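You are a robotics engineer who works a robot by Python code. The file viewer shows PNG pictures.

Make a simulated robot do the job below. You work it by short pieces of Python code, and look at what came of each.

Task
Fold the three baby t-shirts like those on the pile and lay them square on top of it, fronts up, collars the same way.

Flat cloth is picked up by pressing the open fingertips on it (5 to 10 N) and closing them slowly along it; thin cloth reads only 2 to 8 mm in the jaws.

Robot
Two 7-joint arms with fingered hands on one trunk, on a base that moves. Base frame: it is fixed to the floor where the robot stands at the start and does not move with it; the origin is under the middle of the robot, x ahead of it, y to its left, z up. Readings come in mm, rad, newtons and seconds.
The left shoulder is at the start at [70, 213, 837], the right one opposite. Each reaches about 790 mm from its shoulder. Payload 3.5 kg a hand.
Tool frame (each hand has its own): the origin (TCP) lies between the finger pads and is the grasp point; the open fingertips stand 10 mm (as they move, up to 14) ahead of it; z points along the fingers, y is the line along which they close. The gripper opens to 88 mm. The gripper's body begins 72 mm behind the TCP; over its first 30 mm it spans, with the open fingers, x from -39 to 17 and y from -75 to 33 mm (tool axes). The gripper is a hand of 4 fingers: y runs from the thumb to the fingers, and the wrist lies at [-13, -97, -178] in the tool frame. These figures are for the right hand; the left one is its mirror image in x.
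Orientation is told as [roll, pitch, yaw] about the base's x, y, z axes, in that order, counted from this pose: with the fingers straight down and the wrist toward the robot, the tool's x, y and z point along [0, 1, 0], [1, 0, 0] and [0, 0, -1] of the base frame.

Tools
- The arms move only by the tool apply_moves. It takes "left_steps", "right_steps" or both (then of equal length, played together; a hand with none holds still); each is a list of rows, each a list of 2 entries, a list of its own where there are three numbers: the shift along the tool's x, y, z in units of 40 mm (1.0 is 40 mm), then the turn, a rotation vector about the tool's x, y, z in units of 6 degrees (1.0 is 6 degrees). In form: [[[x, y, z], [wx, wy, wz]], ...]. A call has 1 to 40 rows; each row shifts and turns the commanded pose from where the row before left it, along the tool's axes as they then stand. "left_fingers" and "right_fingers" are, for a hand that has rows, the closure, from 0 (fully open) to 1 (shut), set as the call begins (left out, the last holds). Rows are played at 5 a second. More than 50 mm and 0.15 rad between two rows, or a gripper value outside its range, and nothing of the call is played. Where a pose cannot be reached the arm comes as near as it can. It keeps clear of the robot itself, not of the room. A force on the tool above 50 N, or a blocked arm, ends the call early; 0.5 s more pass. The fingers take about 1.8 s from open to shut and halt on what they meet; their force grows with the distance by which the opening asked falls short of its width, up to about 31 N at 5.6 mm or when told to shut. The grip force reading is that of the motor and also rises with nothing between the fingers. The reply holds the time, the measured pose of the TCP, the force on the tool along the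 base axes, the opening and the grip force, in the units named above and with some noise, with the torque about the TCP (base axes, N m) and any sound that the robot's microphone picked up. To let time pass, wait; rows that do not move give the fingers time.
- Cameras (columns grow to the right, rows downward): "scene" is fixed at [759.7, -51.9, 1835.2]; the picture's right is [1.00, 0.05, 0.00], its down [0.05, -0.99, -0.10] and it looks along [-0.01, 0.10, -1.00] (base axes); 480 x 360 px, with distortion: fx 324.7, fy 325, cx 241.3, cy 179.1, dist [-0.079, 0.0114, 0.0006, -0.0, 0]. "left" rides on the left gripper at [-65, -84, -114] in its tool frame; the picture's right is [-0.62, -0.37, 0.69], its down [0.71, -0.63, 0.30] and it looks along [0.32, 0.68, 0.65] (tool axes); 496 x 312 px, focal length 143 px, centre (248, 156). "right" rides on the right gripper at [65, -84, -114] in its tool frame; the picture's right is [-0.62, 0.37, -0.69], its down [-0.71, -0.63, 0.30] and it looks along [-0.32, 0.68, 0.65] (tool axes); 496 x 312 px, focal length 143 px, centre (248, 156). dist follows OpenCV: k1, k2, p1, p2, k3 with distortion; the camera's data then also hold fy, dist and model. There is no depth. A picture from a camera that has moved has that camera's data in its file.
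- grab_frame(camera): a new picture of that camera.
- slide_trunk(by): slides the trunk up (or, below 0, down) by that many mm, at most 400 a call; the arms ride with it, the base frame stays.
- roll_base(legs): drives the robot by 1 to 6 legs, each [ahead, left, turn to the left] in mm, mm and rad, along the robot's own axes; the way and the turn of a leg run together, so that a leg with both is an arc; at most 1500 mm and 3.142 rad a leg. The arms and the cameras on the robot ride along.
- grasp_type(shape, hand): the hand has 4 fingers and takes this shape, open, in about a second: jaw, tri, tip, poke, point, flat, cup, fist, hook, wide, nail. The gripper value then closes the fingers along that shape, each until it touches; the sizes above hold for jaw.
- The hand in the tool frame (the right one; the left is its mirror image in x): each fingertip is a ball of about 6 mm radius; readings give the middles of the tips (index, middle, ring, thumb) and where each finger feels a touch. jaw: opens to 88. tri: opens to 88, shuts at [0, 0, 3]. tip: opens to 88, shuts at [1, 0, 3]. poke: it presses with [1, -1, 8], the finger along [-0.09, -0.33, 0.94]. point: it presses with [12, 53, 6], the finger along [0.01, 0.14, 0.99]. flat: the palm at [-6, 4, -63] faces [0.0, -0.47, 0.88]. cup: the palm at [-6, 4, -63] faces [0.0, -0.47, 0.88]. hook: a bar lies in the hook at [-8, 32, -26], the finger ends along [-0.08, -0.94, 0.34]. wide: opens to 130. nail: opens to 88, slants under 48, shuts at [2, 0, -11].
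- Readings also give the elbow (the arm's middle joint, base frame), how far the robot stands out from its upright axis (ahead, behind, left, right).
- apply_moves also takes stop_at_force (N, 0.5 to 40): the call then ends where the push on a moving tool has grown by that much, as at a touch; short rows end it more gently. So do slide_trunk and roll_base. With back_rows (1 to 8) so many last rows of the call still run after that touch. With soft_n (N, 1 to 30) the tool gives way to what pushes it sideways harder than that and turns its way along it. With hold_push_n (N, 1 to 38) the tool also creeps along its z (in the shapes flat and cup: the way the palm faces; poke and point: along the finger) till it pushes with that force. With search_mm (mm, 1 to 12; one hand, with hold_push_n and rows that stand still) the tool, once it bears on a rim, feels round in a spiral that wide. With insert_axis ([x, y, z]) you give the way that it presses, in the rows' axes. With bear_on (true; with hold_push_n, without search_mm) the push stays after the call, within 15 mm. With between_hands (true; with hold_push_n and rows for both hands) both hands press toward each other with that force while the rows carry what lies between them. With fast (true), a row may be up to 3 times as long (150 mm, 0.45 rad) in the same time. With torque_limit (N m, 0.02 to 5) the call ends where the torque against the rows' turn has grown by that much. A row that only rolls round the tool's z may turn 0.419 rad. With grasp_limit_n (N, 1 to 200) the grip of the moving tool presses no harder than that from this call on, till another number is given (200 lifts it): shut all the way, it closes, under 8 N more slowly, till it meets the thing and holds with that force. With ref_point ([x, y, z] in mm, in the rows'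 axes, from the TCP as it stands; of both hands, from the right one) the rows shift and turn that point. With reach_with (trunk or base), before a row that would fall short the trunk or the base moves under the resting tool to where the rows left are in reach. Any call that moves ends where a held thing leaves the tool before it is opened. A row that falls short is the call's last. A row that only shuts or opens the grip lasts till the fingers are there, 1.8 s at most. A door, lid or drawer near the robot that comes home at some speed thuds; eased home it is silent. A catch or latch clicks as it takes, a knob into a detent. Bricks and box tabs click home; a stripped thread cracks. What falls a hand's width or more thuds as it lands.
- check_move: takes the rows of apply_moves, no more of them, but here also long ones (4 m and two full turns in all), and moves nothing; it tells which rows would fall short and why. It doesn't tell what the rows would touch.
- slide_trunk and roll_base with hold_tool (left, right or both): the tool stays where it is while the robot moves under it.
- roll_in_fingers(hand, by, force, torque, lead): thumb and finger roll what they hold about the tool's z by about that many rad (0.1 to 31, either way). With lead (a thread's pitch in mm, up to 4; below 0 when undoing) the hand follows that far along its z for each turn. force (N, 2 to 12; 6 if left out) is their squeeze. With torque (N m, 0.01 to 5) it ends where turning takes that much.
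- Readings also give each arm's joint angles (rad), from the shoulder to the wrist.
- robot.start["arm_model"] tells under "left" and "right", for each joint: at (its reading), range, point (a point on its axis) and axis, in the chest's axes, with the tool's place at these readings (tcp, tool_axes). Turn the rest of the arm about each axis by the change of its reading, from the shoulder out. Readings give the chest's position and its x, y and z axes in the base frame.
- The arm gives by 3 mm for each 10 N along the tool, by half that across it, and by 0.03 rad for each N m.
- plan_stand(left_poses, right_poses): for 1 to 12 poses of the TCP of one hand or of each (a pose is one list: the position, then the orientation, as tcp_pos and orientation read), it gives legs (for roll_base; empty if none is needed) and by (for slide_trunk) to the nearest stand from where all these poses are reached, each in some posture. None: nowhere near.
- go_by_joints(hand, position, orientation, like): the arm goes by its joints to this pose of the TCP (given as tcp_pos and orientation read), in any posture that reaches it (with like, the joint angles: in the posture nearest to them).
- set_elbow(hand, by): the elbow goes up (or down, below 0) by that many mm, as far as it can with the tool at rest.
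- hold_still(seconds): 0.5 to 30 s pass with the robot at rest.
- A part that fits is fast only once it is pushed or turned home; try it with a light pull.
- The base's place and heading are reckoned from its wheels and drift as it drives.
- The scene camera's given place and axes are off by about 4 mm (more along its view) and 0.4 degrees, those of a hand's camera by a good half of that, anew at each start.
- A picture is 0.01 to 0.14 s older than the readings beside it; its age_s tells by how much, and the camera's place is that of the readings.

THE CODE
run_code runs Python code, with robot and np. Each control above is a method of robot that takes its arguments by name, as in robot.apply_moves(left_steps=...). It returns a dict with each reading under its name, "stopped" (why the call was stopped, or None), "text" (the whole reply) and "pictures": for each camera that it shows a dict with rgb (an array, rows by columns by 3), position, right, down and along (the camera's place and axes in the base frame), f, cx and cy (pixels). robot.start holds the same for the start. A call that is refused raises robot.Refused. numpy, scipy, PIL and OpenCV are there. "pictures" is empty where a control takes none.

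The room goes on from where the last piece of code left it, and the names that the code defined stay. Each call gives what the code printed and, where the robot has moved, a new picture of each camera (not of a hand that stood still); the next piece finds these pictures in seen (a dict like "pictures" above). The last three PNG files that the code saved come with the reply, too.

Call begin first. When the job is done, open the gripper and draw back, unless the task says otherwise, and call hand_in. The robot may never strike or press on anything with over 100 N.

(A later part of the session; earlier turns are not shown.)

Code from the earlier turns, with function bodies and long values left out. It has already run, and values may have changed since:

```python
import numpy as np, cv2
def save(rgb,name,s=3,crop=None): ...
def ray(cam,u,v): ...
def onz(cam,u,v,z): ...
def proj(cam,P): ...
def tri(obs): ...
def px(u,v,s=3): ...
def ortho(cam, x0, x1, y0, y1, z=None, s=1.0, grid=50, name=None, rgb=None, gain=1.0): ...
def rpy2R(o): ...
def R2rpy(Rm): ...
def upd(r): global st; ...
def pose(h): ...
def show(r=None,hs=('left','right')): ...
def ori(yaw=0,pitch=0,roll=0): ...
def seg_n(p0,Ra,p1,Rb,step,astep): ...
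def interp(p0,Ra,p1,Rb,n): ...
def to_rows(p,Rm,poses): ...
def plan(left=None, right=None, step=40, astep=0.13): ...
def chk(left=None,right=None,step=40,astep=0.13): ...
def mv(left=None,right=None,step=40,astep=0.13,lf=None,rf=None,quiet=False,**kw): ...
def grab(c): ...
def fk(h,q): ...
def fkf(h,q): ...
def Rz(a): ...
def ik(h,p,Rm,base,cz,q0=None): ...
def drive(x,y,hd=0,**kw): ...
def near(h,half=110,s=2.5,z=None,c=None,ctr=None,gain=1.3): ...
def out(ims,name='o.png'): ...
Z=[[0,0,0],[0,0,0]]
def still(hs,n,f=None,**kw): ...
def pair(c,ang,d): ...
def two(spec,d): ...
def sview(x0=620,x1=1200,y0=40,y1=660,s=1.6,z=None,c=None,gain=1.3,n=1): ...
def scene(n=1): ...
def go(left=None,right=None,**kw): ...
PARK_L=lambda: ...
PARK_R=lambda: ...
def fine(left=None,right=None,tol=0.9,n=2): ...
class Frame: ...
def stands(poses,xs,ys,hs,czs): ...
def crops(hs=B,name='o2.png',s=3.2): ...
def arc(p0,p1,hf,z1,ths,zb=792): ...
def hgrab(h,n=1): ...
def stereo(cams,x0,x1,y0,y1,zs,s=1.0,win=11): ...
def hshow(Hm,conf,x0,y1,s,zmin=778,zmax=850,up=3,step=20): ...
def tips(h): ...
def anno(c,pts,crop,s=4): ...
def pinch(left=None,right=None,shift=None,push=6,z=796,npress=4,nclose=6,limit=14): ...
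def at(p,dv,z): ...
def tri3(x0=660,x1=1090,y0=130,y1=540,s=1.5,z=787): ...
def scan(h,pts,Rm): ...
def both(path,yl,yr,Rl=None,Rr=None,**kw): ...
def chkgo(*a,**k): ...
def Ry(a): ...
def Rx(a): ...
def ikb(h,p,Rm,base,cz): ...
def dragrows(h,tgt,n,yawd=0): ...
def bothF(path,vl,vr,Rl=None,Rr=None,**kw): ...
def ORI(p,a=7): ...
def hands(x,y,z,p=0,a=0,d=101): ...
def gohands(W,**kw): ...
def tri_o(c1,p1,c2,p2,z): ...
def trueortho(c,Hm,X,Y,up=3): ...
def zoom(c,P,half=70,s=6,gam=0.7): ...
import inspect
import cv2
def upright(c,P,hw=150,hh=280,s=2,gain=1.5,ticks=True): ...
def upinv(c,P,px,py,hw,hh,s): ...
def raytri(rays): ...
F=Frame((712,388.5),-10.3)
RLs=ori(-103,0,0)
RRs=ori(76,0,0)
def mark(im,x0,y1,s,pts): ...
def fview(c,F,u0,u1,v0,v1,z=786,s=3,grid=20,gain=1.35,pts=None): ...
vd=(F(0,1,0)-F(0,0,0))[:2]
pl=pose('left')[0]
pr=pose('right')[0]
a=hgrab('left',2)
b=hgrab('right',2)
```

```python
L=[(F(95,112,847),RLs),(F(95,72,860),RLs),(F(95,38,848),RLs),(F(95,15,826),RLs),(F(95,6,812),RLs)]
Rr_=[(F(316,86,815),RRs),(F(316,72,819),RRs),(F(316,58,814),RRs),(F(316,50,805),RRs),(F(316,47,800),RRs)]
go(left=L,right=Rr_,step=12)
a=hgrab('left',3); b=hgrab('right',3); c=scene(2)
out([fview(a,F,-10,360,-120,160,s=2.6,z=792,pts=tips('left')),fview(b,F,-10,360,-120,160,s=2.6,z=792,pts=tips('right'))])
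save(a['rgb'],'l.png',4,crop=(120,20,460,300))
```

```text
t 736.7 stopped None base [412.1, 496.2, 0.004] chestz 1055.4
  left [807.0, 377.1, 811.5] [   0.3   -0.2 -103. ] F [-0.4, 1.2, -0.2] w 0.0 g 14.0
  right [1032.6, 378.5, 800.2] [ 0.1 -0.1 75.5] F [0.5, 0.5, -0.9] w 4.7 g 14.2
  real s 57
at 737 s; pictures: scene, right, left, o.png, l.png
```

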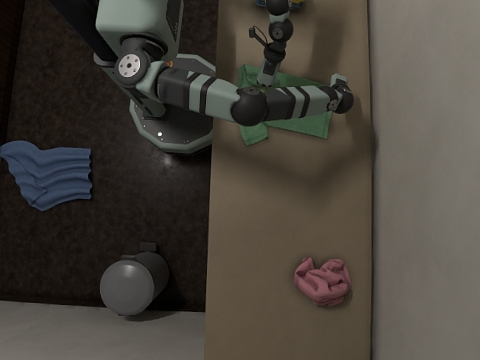

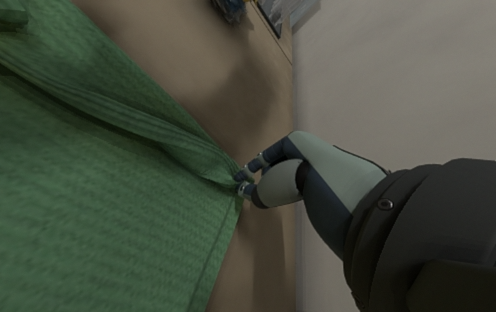

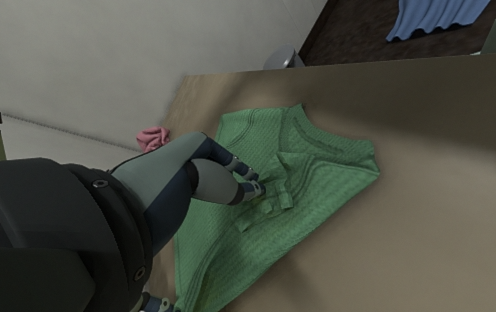

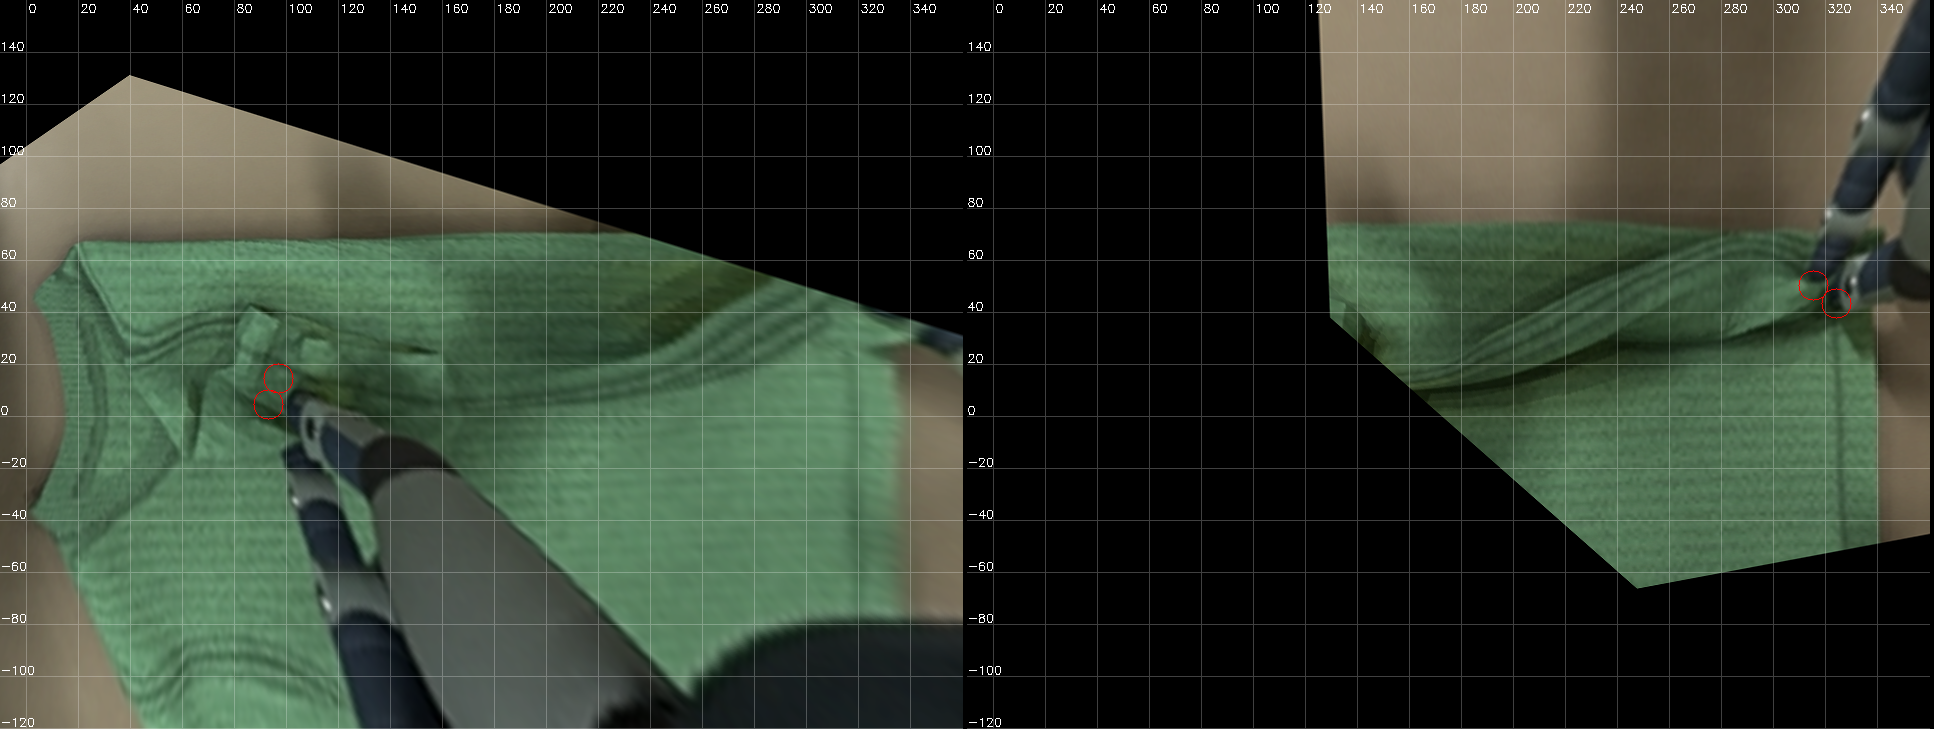

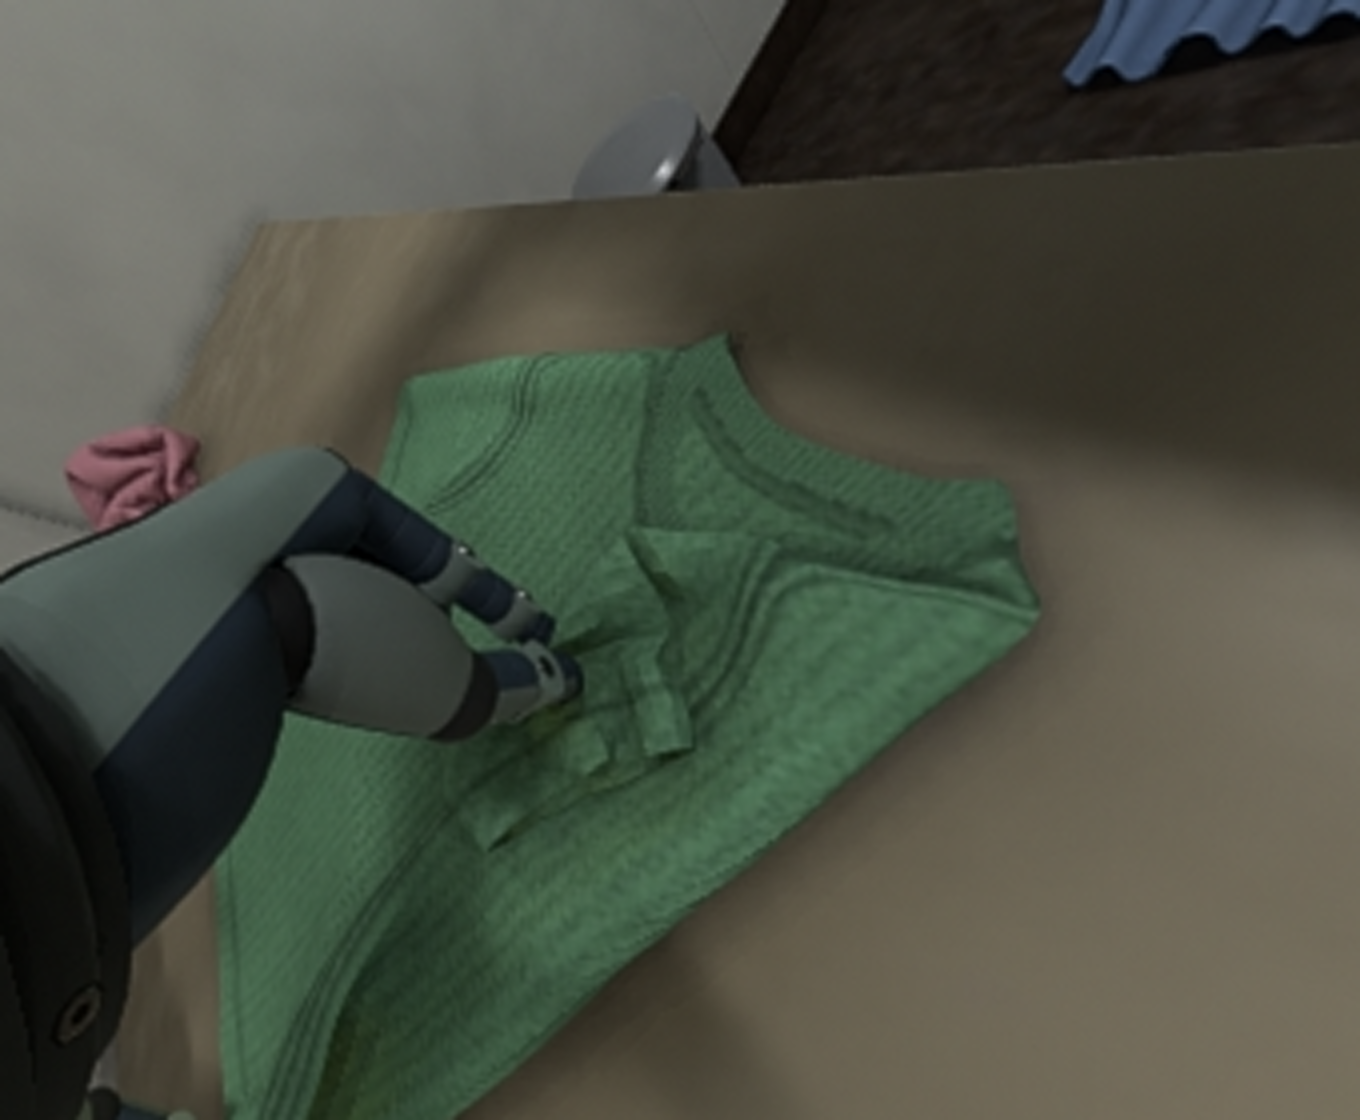

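```python
mv(left=[(F(95,4,806),RLs)],right=[(F(317,47,799),RRs)],step=6,quiet=True)
upd(robot.apply_moves(left_steps=[Z]*6,right_steps=[Z]*6,left_fingers=0.66,right_fingers=0.6))
go(left=[(F(95,0,815),RLs),(F(95,0,835),RLs),(F(100,20,850),RLs)],right=[(F(318,30,798),RRs),(F(318,10,797),RRs),(F(318,-12,797),RRs)],step=9)
go(right=[(F(318,-15,850),RRs)],step=20)
a=hgrab('left',3); b=hgrab('right',3); c=scene(2)
out([fview(a,F,-10,360,-120,160,s=2.6,z=792,pts=tips('left')),fview(b,F,-10,360,-120,160,s=2.6,z=792,pts=tips('right'))])
save(a['rgb'],'l.png',4,crop=(120,20,460,300))
```

```text
t 742.6 stopped None base [412.1, 496.2, 0.004] chestz 1055.4
  left [814.0, 389.7, 850.6] [   0.2   -0.2 -103. ] F [-0.2, -0.1, -0.1] w 31.9 g 0.1
  right [1024.3, 319.6, 797.3] [ 0.1  0.  75.7] F [-0.1, -0.5, 1.2] w 33.9 g 0.0
  real s 25
t 743.7 stopped None base [412.1, 496.2, 0.004] chestz 1055.4
  right [1019.5, 317.5, 850.6] [ 0.  -0.1 76.4] F [-0.6, 0.1, -0.3] w 33.7 g 0.1
  real s 8
at 744 s; pictures: scene, right, left, o.png, l.png
```

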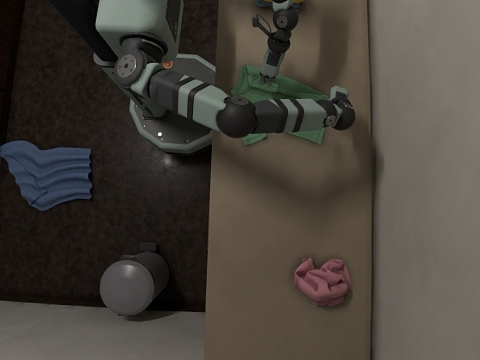

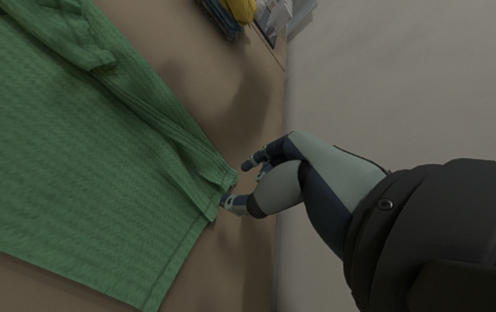

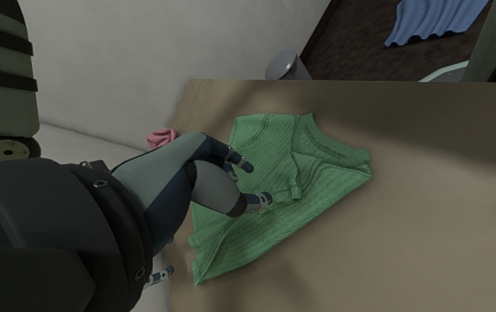

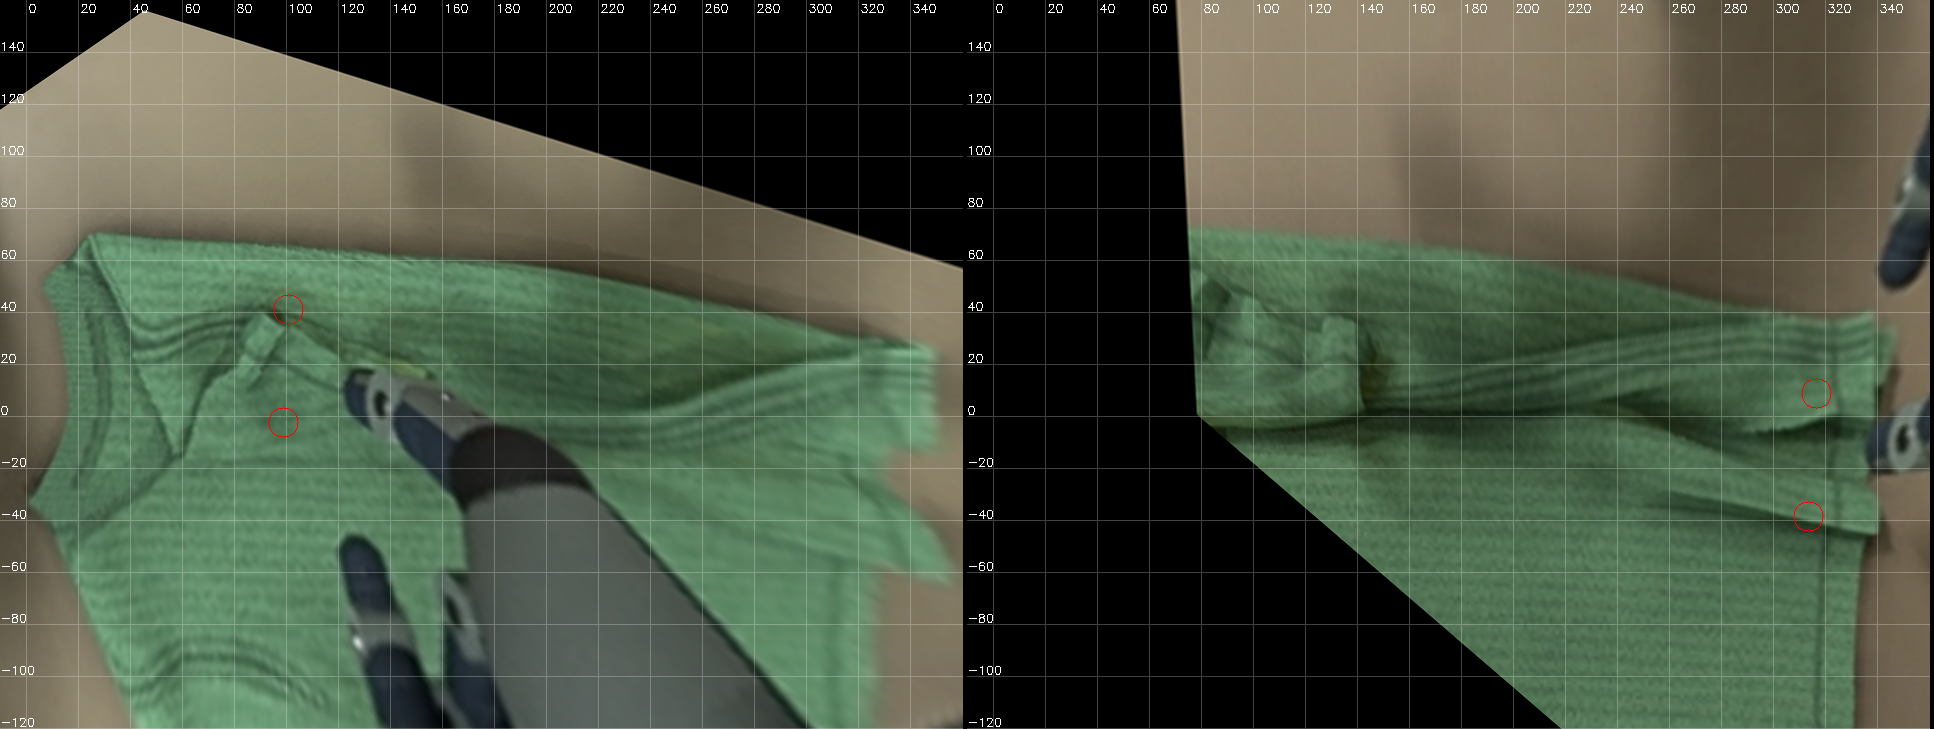

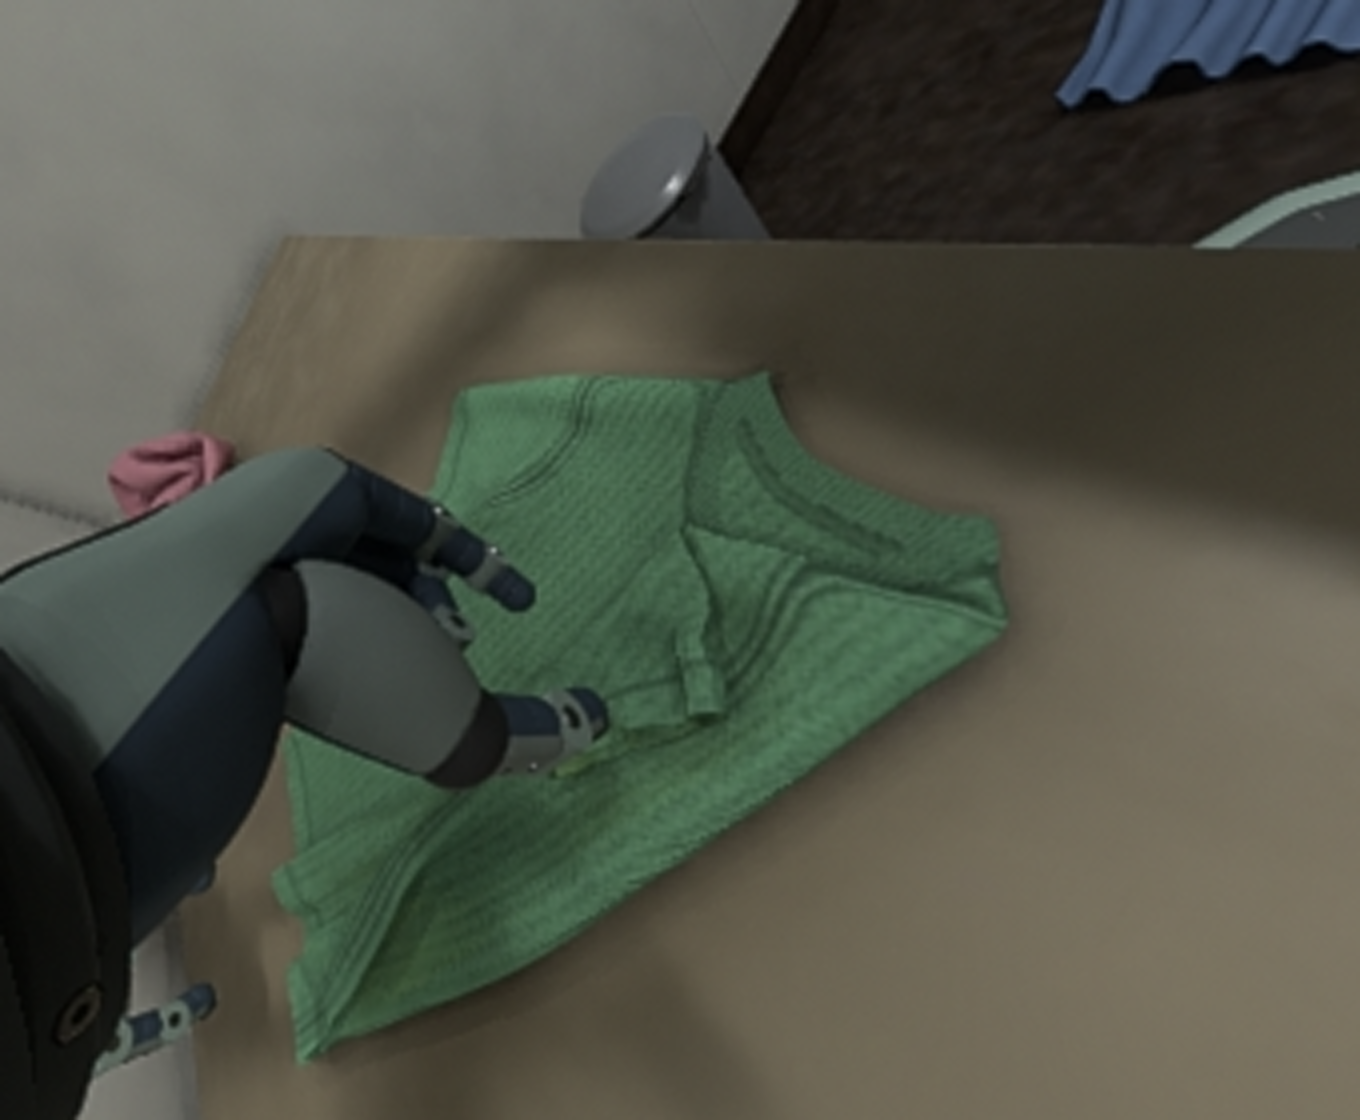

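```python
go(left=[(F(200,120,900),ori(-95,0,0)),(F(290,110,860),ori(-100,0,0))],right=[(F(280,-100,900),ori(60,0,0)),(F(200,-220,930),ori(40,0,0))])
a=hgrab('left',3); b=hgrab('right',3); c=scene(3)
out([fview(c,F,-20,370,-230,120,s=2.5,z=788),fview(b,F,-20,370,-230,120,s=2.5,z=788)])
save(a['rgb'],'l.png',5,crop=(180,0,496,260))
```

```text
t 746.6 stopped None base [412.1, 496.2, 0.004] chestz 1057.2
  left [1017.8, 444.1, 861.2] [ -0.1   0.3 -99.6] F [-0.3, -0.8, -1.1] w 31.9 g 0.0
  right [869.4, 137.0, 931.1] [-0.1  0.1 40. ] F [0.1, 0.0, 0.0] w 33.7 g 0.1
  real s 4
at 747 s; pictures: scene, right, left, o.png, l.png
```

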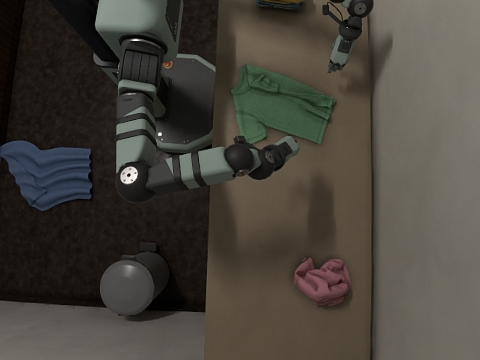

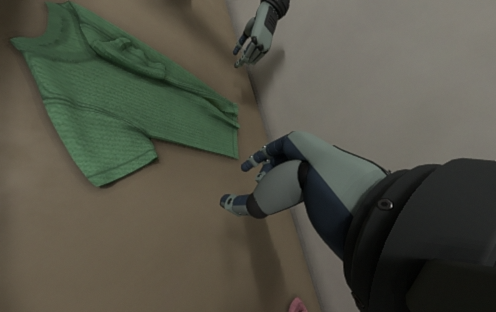

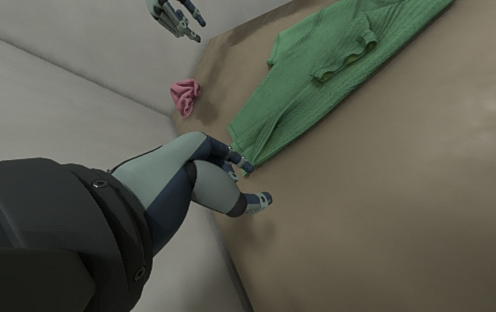

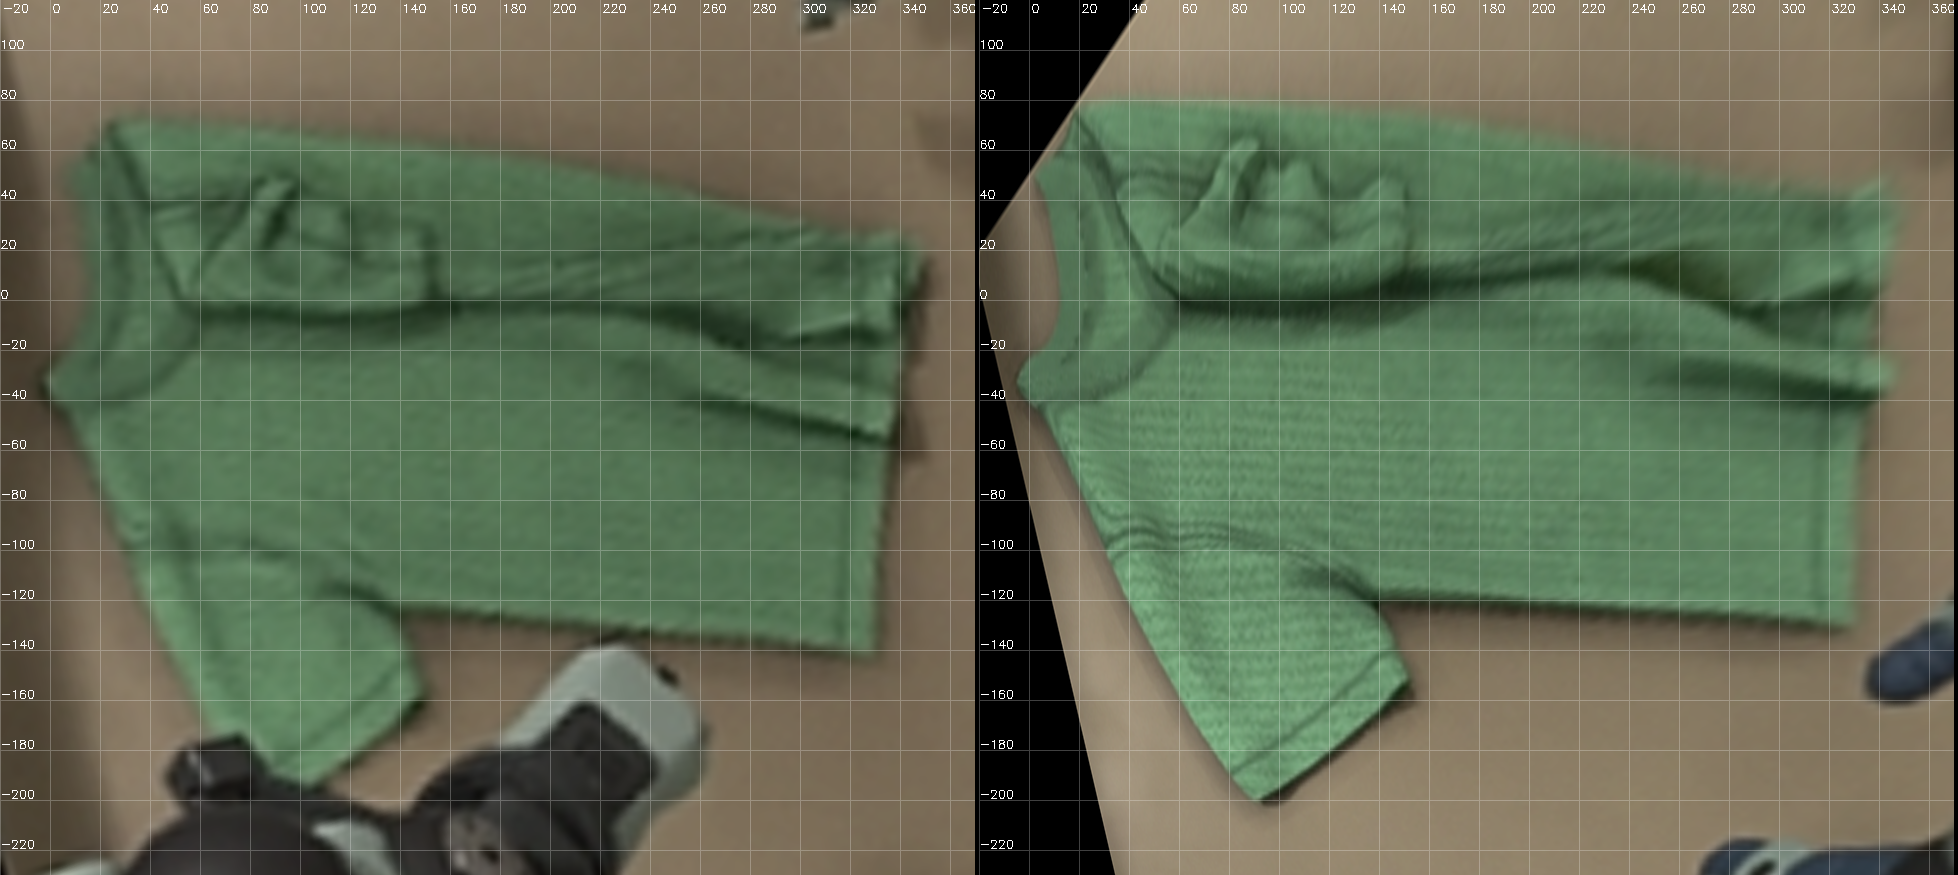

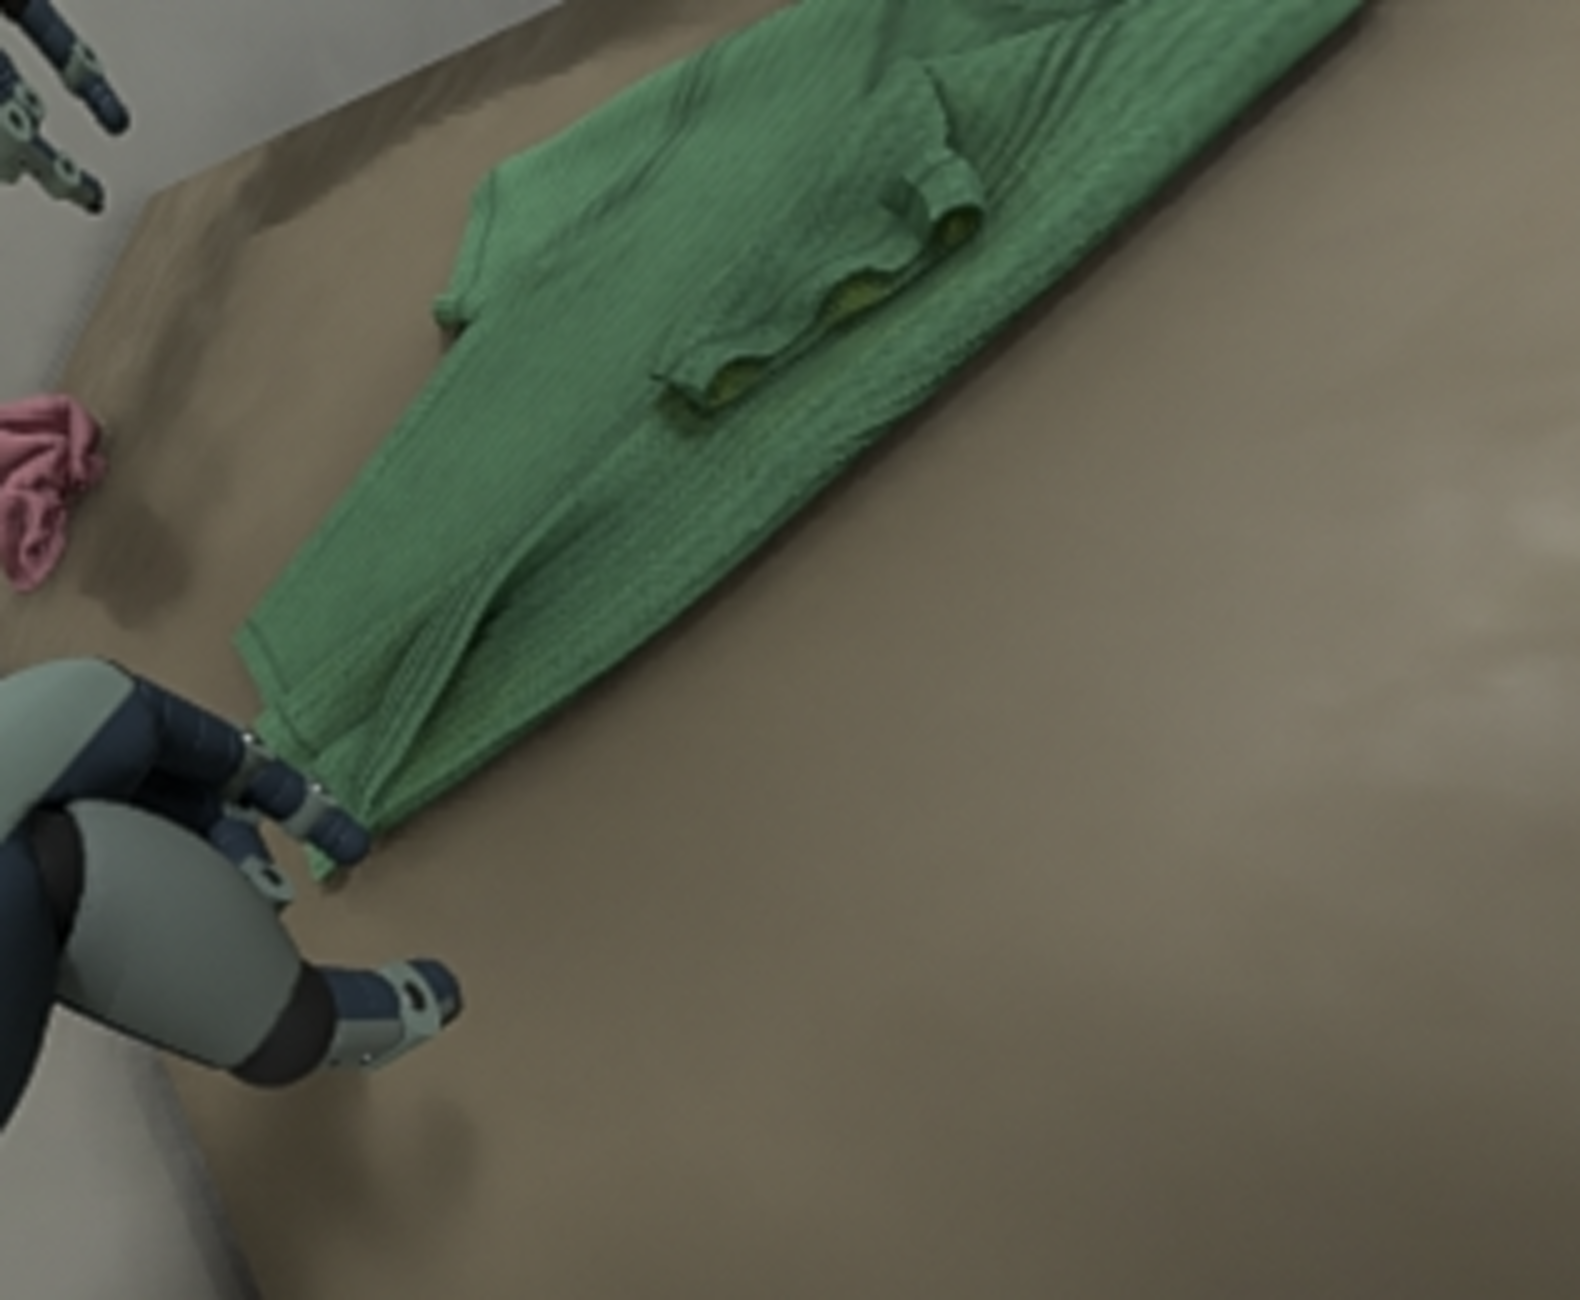

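```python
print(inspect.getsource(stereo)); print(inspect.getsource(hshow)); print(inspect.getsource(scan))
cams=[]
for u_,v_ in [(330,100),(270,100),(190,100),(130,100)]:
    go(left=[(F(u_,v_,850),ori(-110,-10,0))],quiet=True); cams.append(hgrab('left',3))
save(cams[0]['rgb'],'l0.png',6,crop=(200,60,420,230)); save(cams[3]['rgb'],'l3.png',6,crop=(200,60,420,230))
```

```text
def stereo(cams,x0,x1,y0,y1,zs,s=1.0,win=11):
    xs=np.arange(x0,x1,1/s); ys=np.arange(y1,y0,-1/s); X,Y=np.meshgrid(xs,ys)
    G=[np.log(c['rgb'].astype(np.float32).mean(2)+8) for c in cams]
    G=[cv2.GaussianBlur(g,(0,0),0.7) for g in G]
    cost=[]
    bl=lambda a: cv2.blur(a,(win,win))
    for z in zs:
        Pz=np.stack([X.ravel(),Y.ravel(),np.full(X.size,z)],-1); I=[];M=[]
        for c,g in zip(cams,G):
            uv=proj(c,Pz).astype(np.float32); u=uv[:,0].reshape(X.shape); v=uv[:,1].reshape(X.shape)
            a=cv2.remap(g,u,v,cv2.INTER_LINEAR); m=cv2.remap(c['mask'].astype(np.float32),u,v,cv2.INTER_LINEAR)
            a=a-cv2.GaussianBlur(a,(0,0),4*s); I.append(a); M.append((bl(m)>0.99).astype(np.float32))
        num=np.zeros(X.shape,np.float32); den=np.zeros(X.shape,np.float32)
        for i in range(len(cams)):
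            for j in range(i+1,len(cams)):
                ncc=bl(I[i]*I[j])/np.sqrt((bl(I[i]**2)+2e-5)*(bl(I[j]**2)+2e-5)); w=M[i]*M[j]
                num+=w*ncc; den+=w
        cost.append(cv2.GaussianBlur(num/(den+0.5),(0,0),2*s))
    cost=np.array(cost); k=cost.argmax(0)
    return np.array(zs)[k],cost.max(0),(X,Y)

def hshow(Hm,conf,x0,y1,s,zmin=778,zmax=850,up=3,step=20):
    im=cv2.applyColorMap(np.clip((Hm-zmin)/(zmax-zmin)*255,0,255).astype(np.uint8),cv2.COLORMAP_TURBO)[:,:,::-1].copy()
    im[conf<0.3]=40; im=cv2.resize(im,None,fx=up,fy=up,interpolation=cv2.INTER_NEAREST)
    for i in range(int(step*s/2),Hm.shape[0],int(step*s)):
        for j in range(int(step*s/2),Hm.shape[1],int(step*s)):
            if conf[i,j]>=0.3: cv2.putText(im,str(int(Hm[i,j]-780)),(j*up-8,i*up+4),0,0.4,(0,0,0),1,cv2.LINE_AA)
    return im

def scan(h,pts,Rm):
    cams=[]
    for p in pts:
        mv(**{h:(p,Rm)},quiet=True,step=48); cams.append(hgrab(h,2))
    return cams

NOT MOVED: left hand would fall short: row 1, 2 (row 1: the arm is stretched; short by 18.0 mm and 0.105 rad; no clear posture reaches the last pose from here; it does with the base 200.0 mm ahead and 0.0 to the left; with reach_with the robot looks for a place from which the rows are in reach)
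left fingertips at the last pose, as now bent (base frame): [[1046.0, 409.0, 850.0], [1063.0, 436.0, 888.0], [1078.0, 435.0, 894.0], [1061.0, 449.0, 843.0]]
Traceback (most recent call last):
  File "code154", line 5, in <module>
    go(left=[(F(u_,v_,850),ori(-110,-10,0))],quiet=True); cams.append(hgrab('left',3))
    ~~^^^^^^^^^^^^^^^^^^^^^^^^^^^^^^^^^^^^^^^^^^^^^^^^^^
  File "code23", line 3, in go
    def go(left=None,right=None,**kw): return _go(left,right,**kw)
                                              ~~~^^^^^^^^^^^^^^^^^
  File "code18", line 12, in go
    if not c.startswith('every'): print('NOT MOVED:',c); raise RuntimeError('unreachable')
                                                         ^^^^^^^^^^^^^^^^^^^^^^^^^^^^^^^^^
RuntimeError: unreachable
at 747 s; pictures: scene
```

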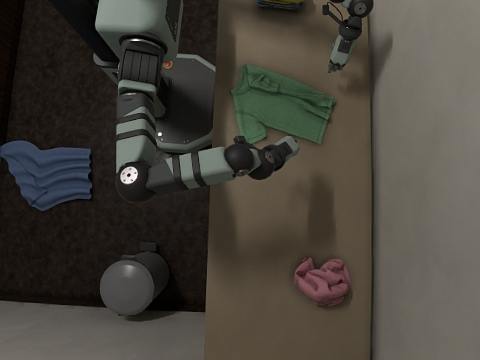

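```python
cams=[]
for u_,v_,yw in [(345,90,-80),(340,70,-45),(270,100,-80),(190,110,-95),(140,110,-95)]:
    go(left=[(F(u_,v_,835),ori(yw,-15,5))],quiet=True); cams.append(hgrab('left',3))
Ph=F(325,20,795); Ps=F(115,35,800)
out([upright(cams[0],Ph,60,35,7),upright(cams[1],Ph,60,35,7)],'h.png')
out([upright(cams[3],Ps,60,35,7),upright(cams[4],Ps,60,35,7)],'s.png')
```

```text
at 754 s; pictures: scene, left, h.png, s.png
```

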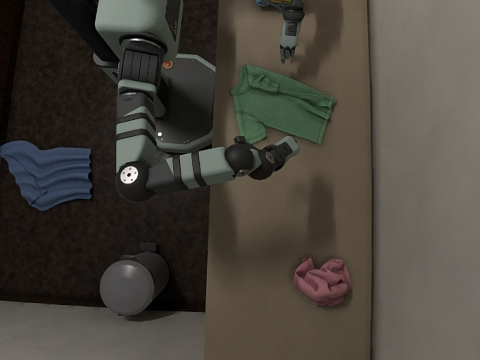

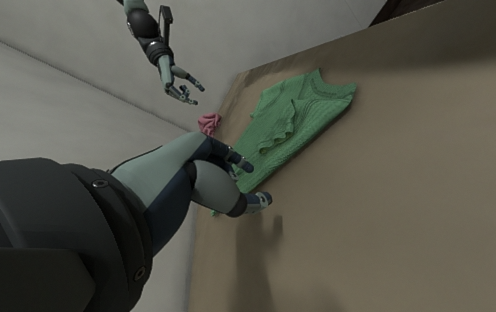

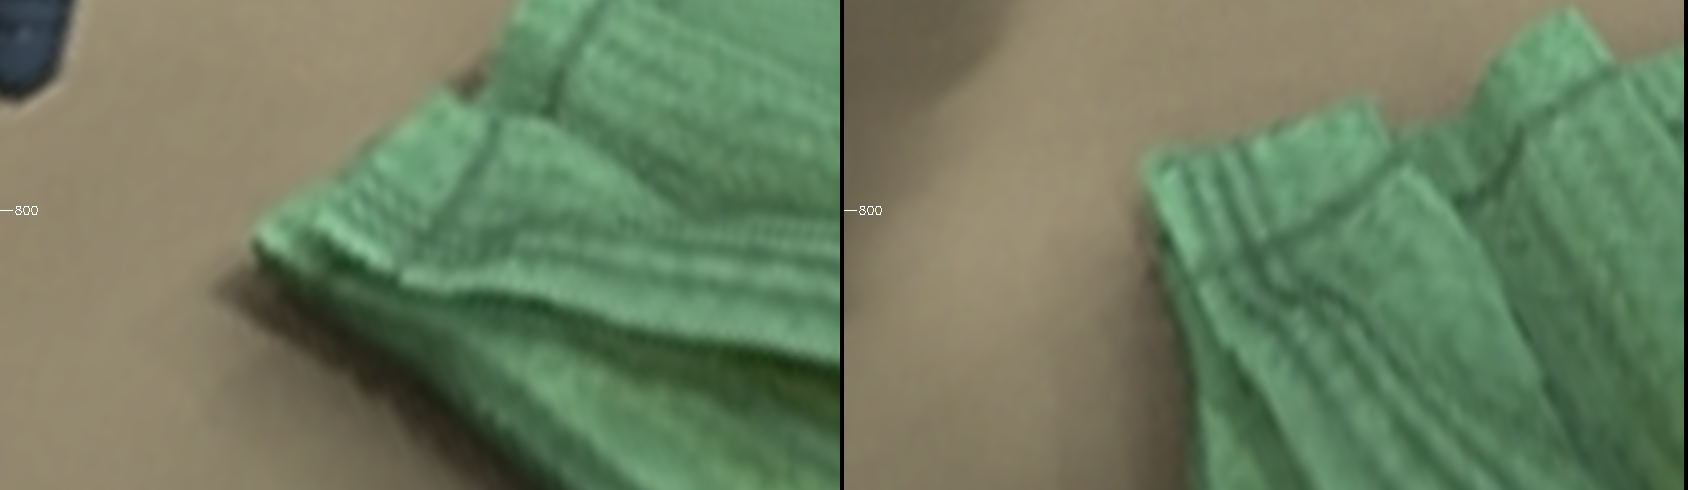

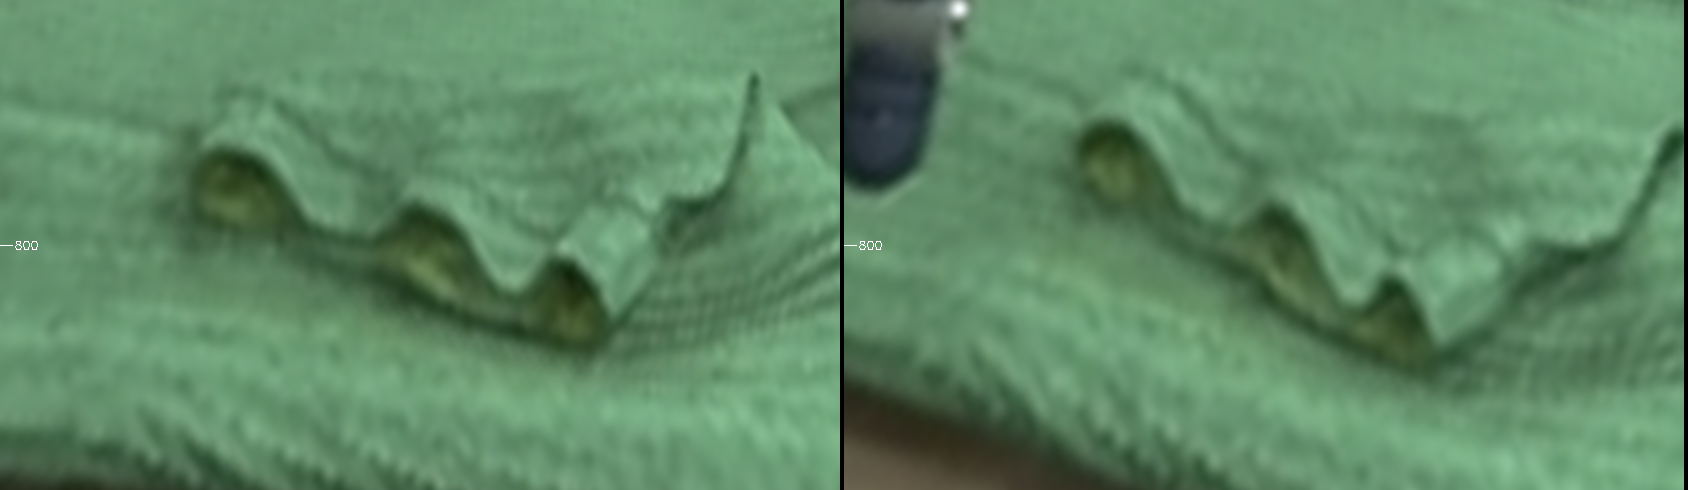

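```python
def gmask(c,col='green'):
    r=c['rgb'].astype(int); 
    if col=='green': m=(r[...,1]>r[...,0]+8)&(r[...,1]>r[...,2]+8)
    elif col=='pink': m=(r[...,0]>r[...,1]*1.35)&(r[...,2]>r[...,1]*0.95)
    else: m=np.ones(r.shape[:2],bool)
    return m
for c_ in cams: c_['mask']=cv2.dilate(gmask(c_).astype(np.uint8),np.ones((5,5),np.uint8))>0
Hm,conf,(X,Y)=stereo(cams,760,1080,280,460,list(np.arange(780,830,1.0)),s=1.0,win=9)
im=hshow(Hm,conf,760,460,1.0,zmin=780,zmax=825,up=5,step=10)
for u_ in range(80,360,40):
    for v_ in (-40,0,40):
        q=F(u_,v_,0); cv2.drawMarker(im,(int((q[0]-760)*5),int((460-q[1])*5)),(255,255,255),cv2.MARKER_CROSS,12,2)
out([im])
def pf(X): return np.r_[F.inv(X[:2]),X[2]].round(1)
for nm,p1,p2 in [('stitch/seam',(420,240),(1255-844,250)),('inner top',(445,92),(1365-844,100)),('tail corner',(318,222),(1155-844,175))]:
    X_,e=raytri([upinv(cams[0],Ph,*p1,60,35,7),upinv(cams[1],Ph,*p2,60,35,7)]); print(nm,pf(X_),e)
for nm,p1,p2 in [('c1',(228,148),(1108-844,120)),('c2',(418,205),(1272-844,203)),('c3',(565,258),(1393-844,275)),('b3',(595,348),(1425-844,365)),('b1',(230,228),(1115-844,205))]:
    X_,e=raytri([upinv(cams[3],Ps,*p1,60,35,7),upinv(cams[4],Ps,*p2,60,35,7)]); print(nm,pf(X_),e)
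```

```text
stitch/seam [323.5  22.1 797. ] [0.5, 0.5]
inner top [332.8  -1.2 803.7] [0.3, 0.3]
tail corner [333.   33.7 803.5] [0.0, 0.0]
c1 [145.1  22.9 806.4] [0.3, 0.3]
c2 [115.6  29.6 802.6] [0.2, 0.2]
c3 [ 94.8  41.4 803.4] [0.3, 0.3]
b3 [ 90.7  40.8 791.3] [0.8, 0.8]
b1 [145.7  18.9 791. ] [0.1, 0.1]
at 754 s; pictures: o.png
```

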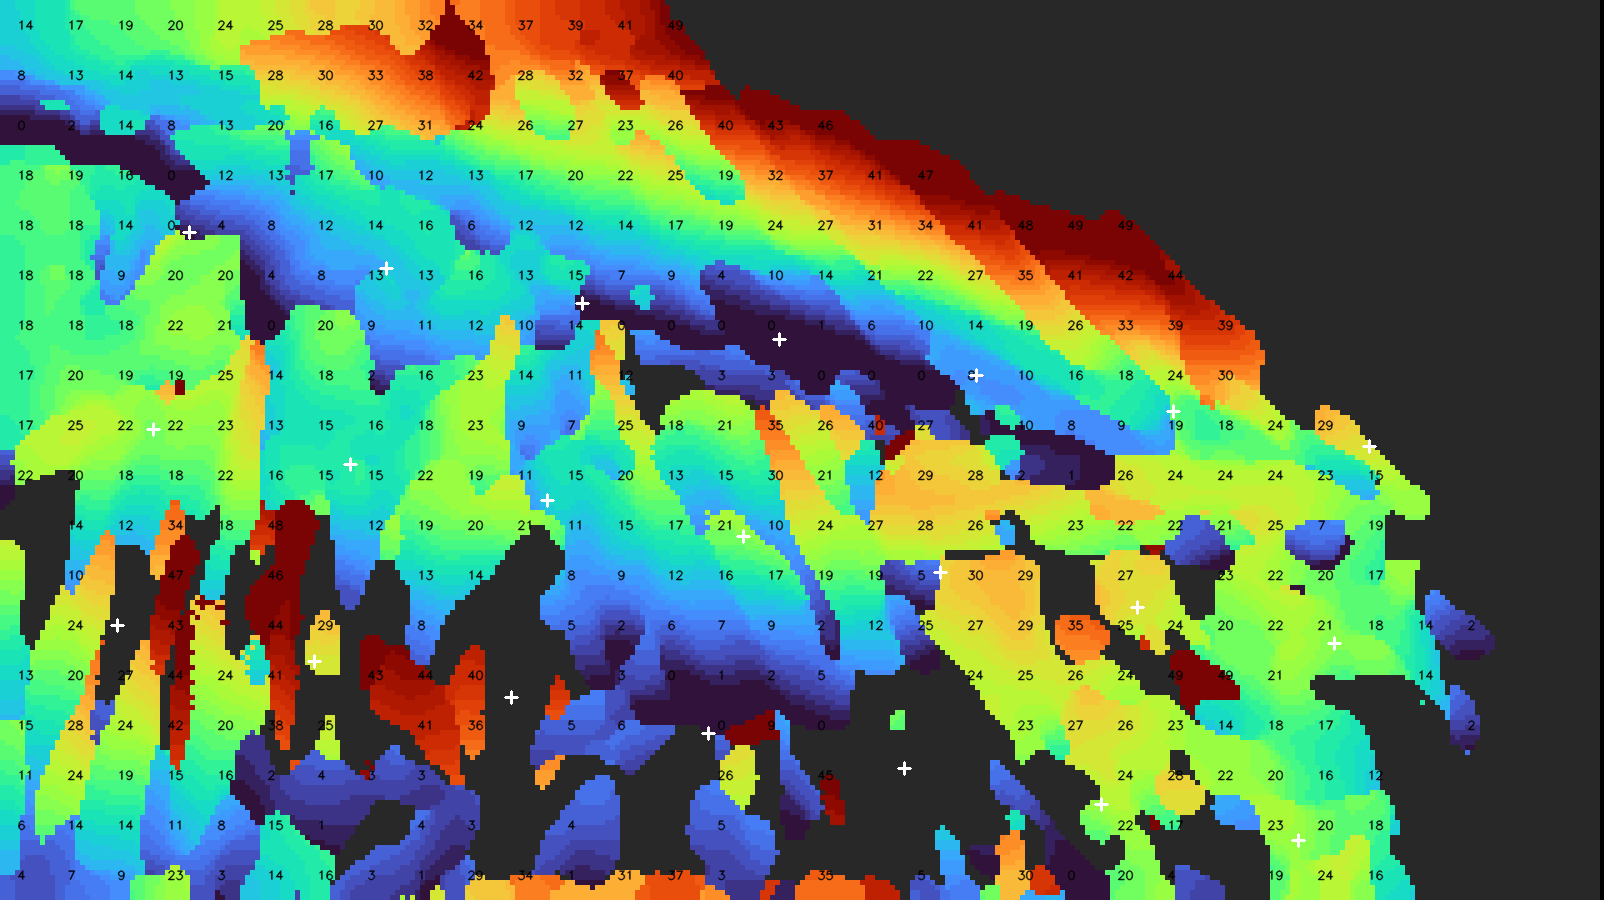

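```python
Rt=ori(72,25,0)
go(left=[(F(140,130,860),ori(-95,-15,5)),(F(190,140,850),ori(-80,-15,5))],right=[(F(290,-60,900),ori(60,10,0)),(F(305,25,835),Rt)],rf=0.72)
go(right=[(F(305,25,807),Rt)],step=10)
print([pf(np.array(q)) for q in tips('right')])
a=hgrab('left',3); b=hgrab('right',3)
out([upright(a,F(305,25,800),60,40,7)],'h.png'); save(b['rgb'],'r.png',6,crop=(100,80,330,260))
```

```text
t 756.5 stopped None base [412.1, 496.2, 0.005] chestz 1056.3
  left [925.4, 493.8, 850.1] [  5.2 -15.  -79.9] F [0.2, -1.1, -0.4] w 31.9 g 0.1
  right [1017.8, 358.8, 834.7] [-0.1 25.  72. ] F [0.3, -1.7, -0.5] w 21.5 g 0.0
  real s 4
t 757.4 stopped None base [412.1, 496.2, 0.004] chestz 1056.3
  right [1014.7, 356.7, 806.1] [-0.1 25.  72. ] F [0.4, 0.1, -0.2] w 21.5 g 0.0
  real s 3
[array([305.5,  37.1, 795.1]), array([300.6,   4.3, 811.8])]
at 757 s; pictures: scene, right, left, h.png, r.png
```

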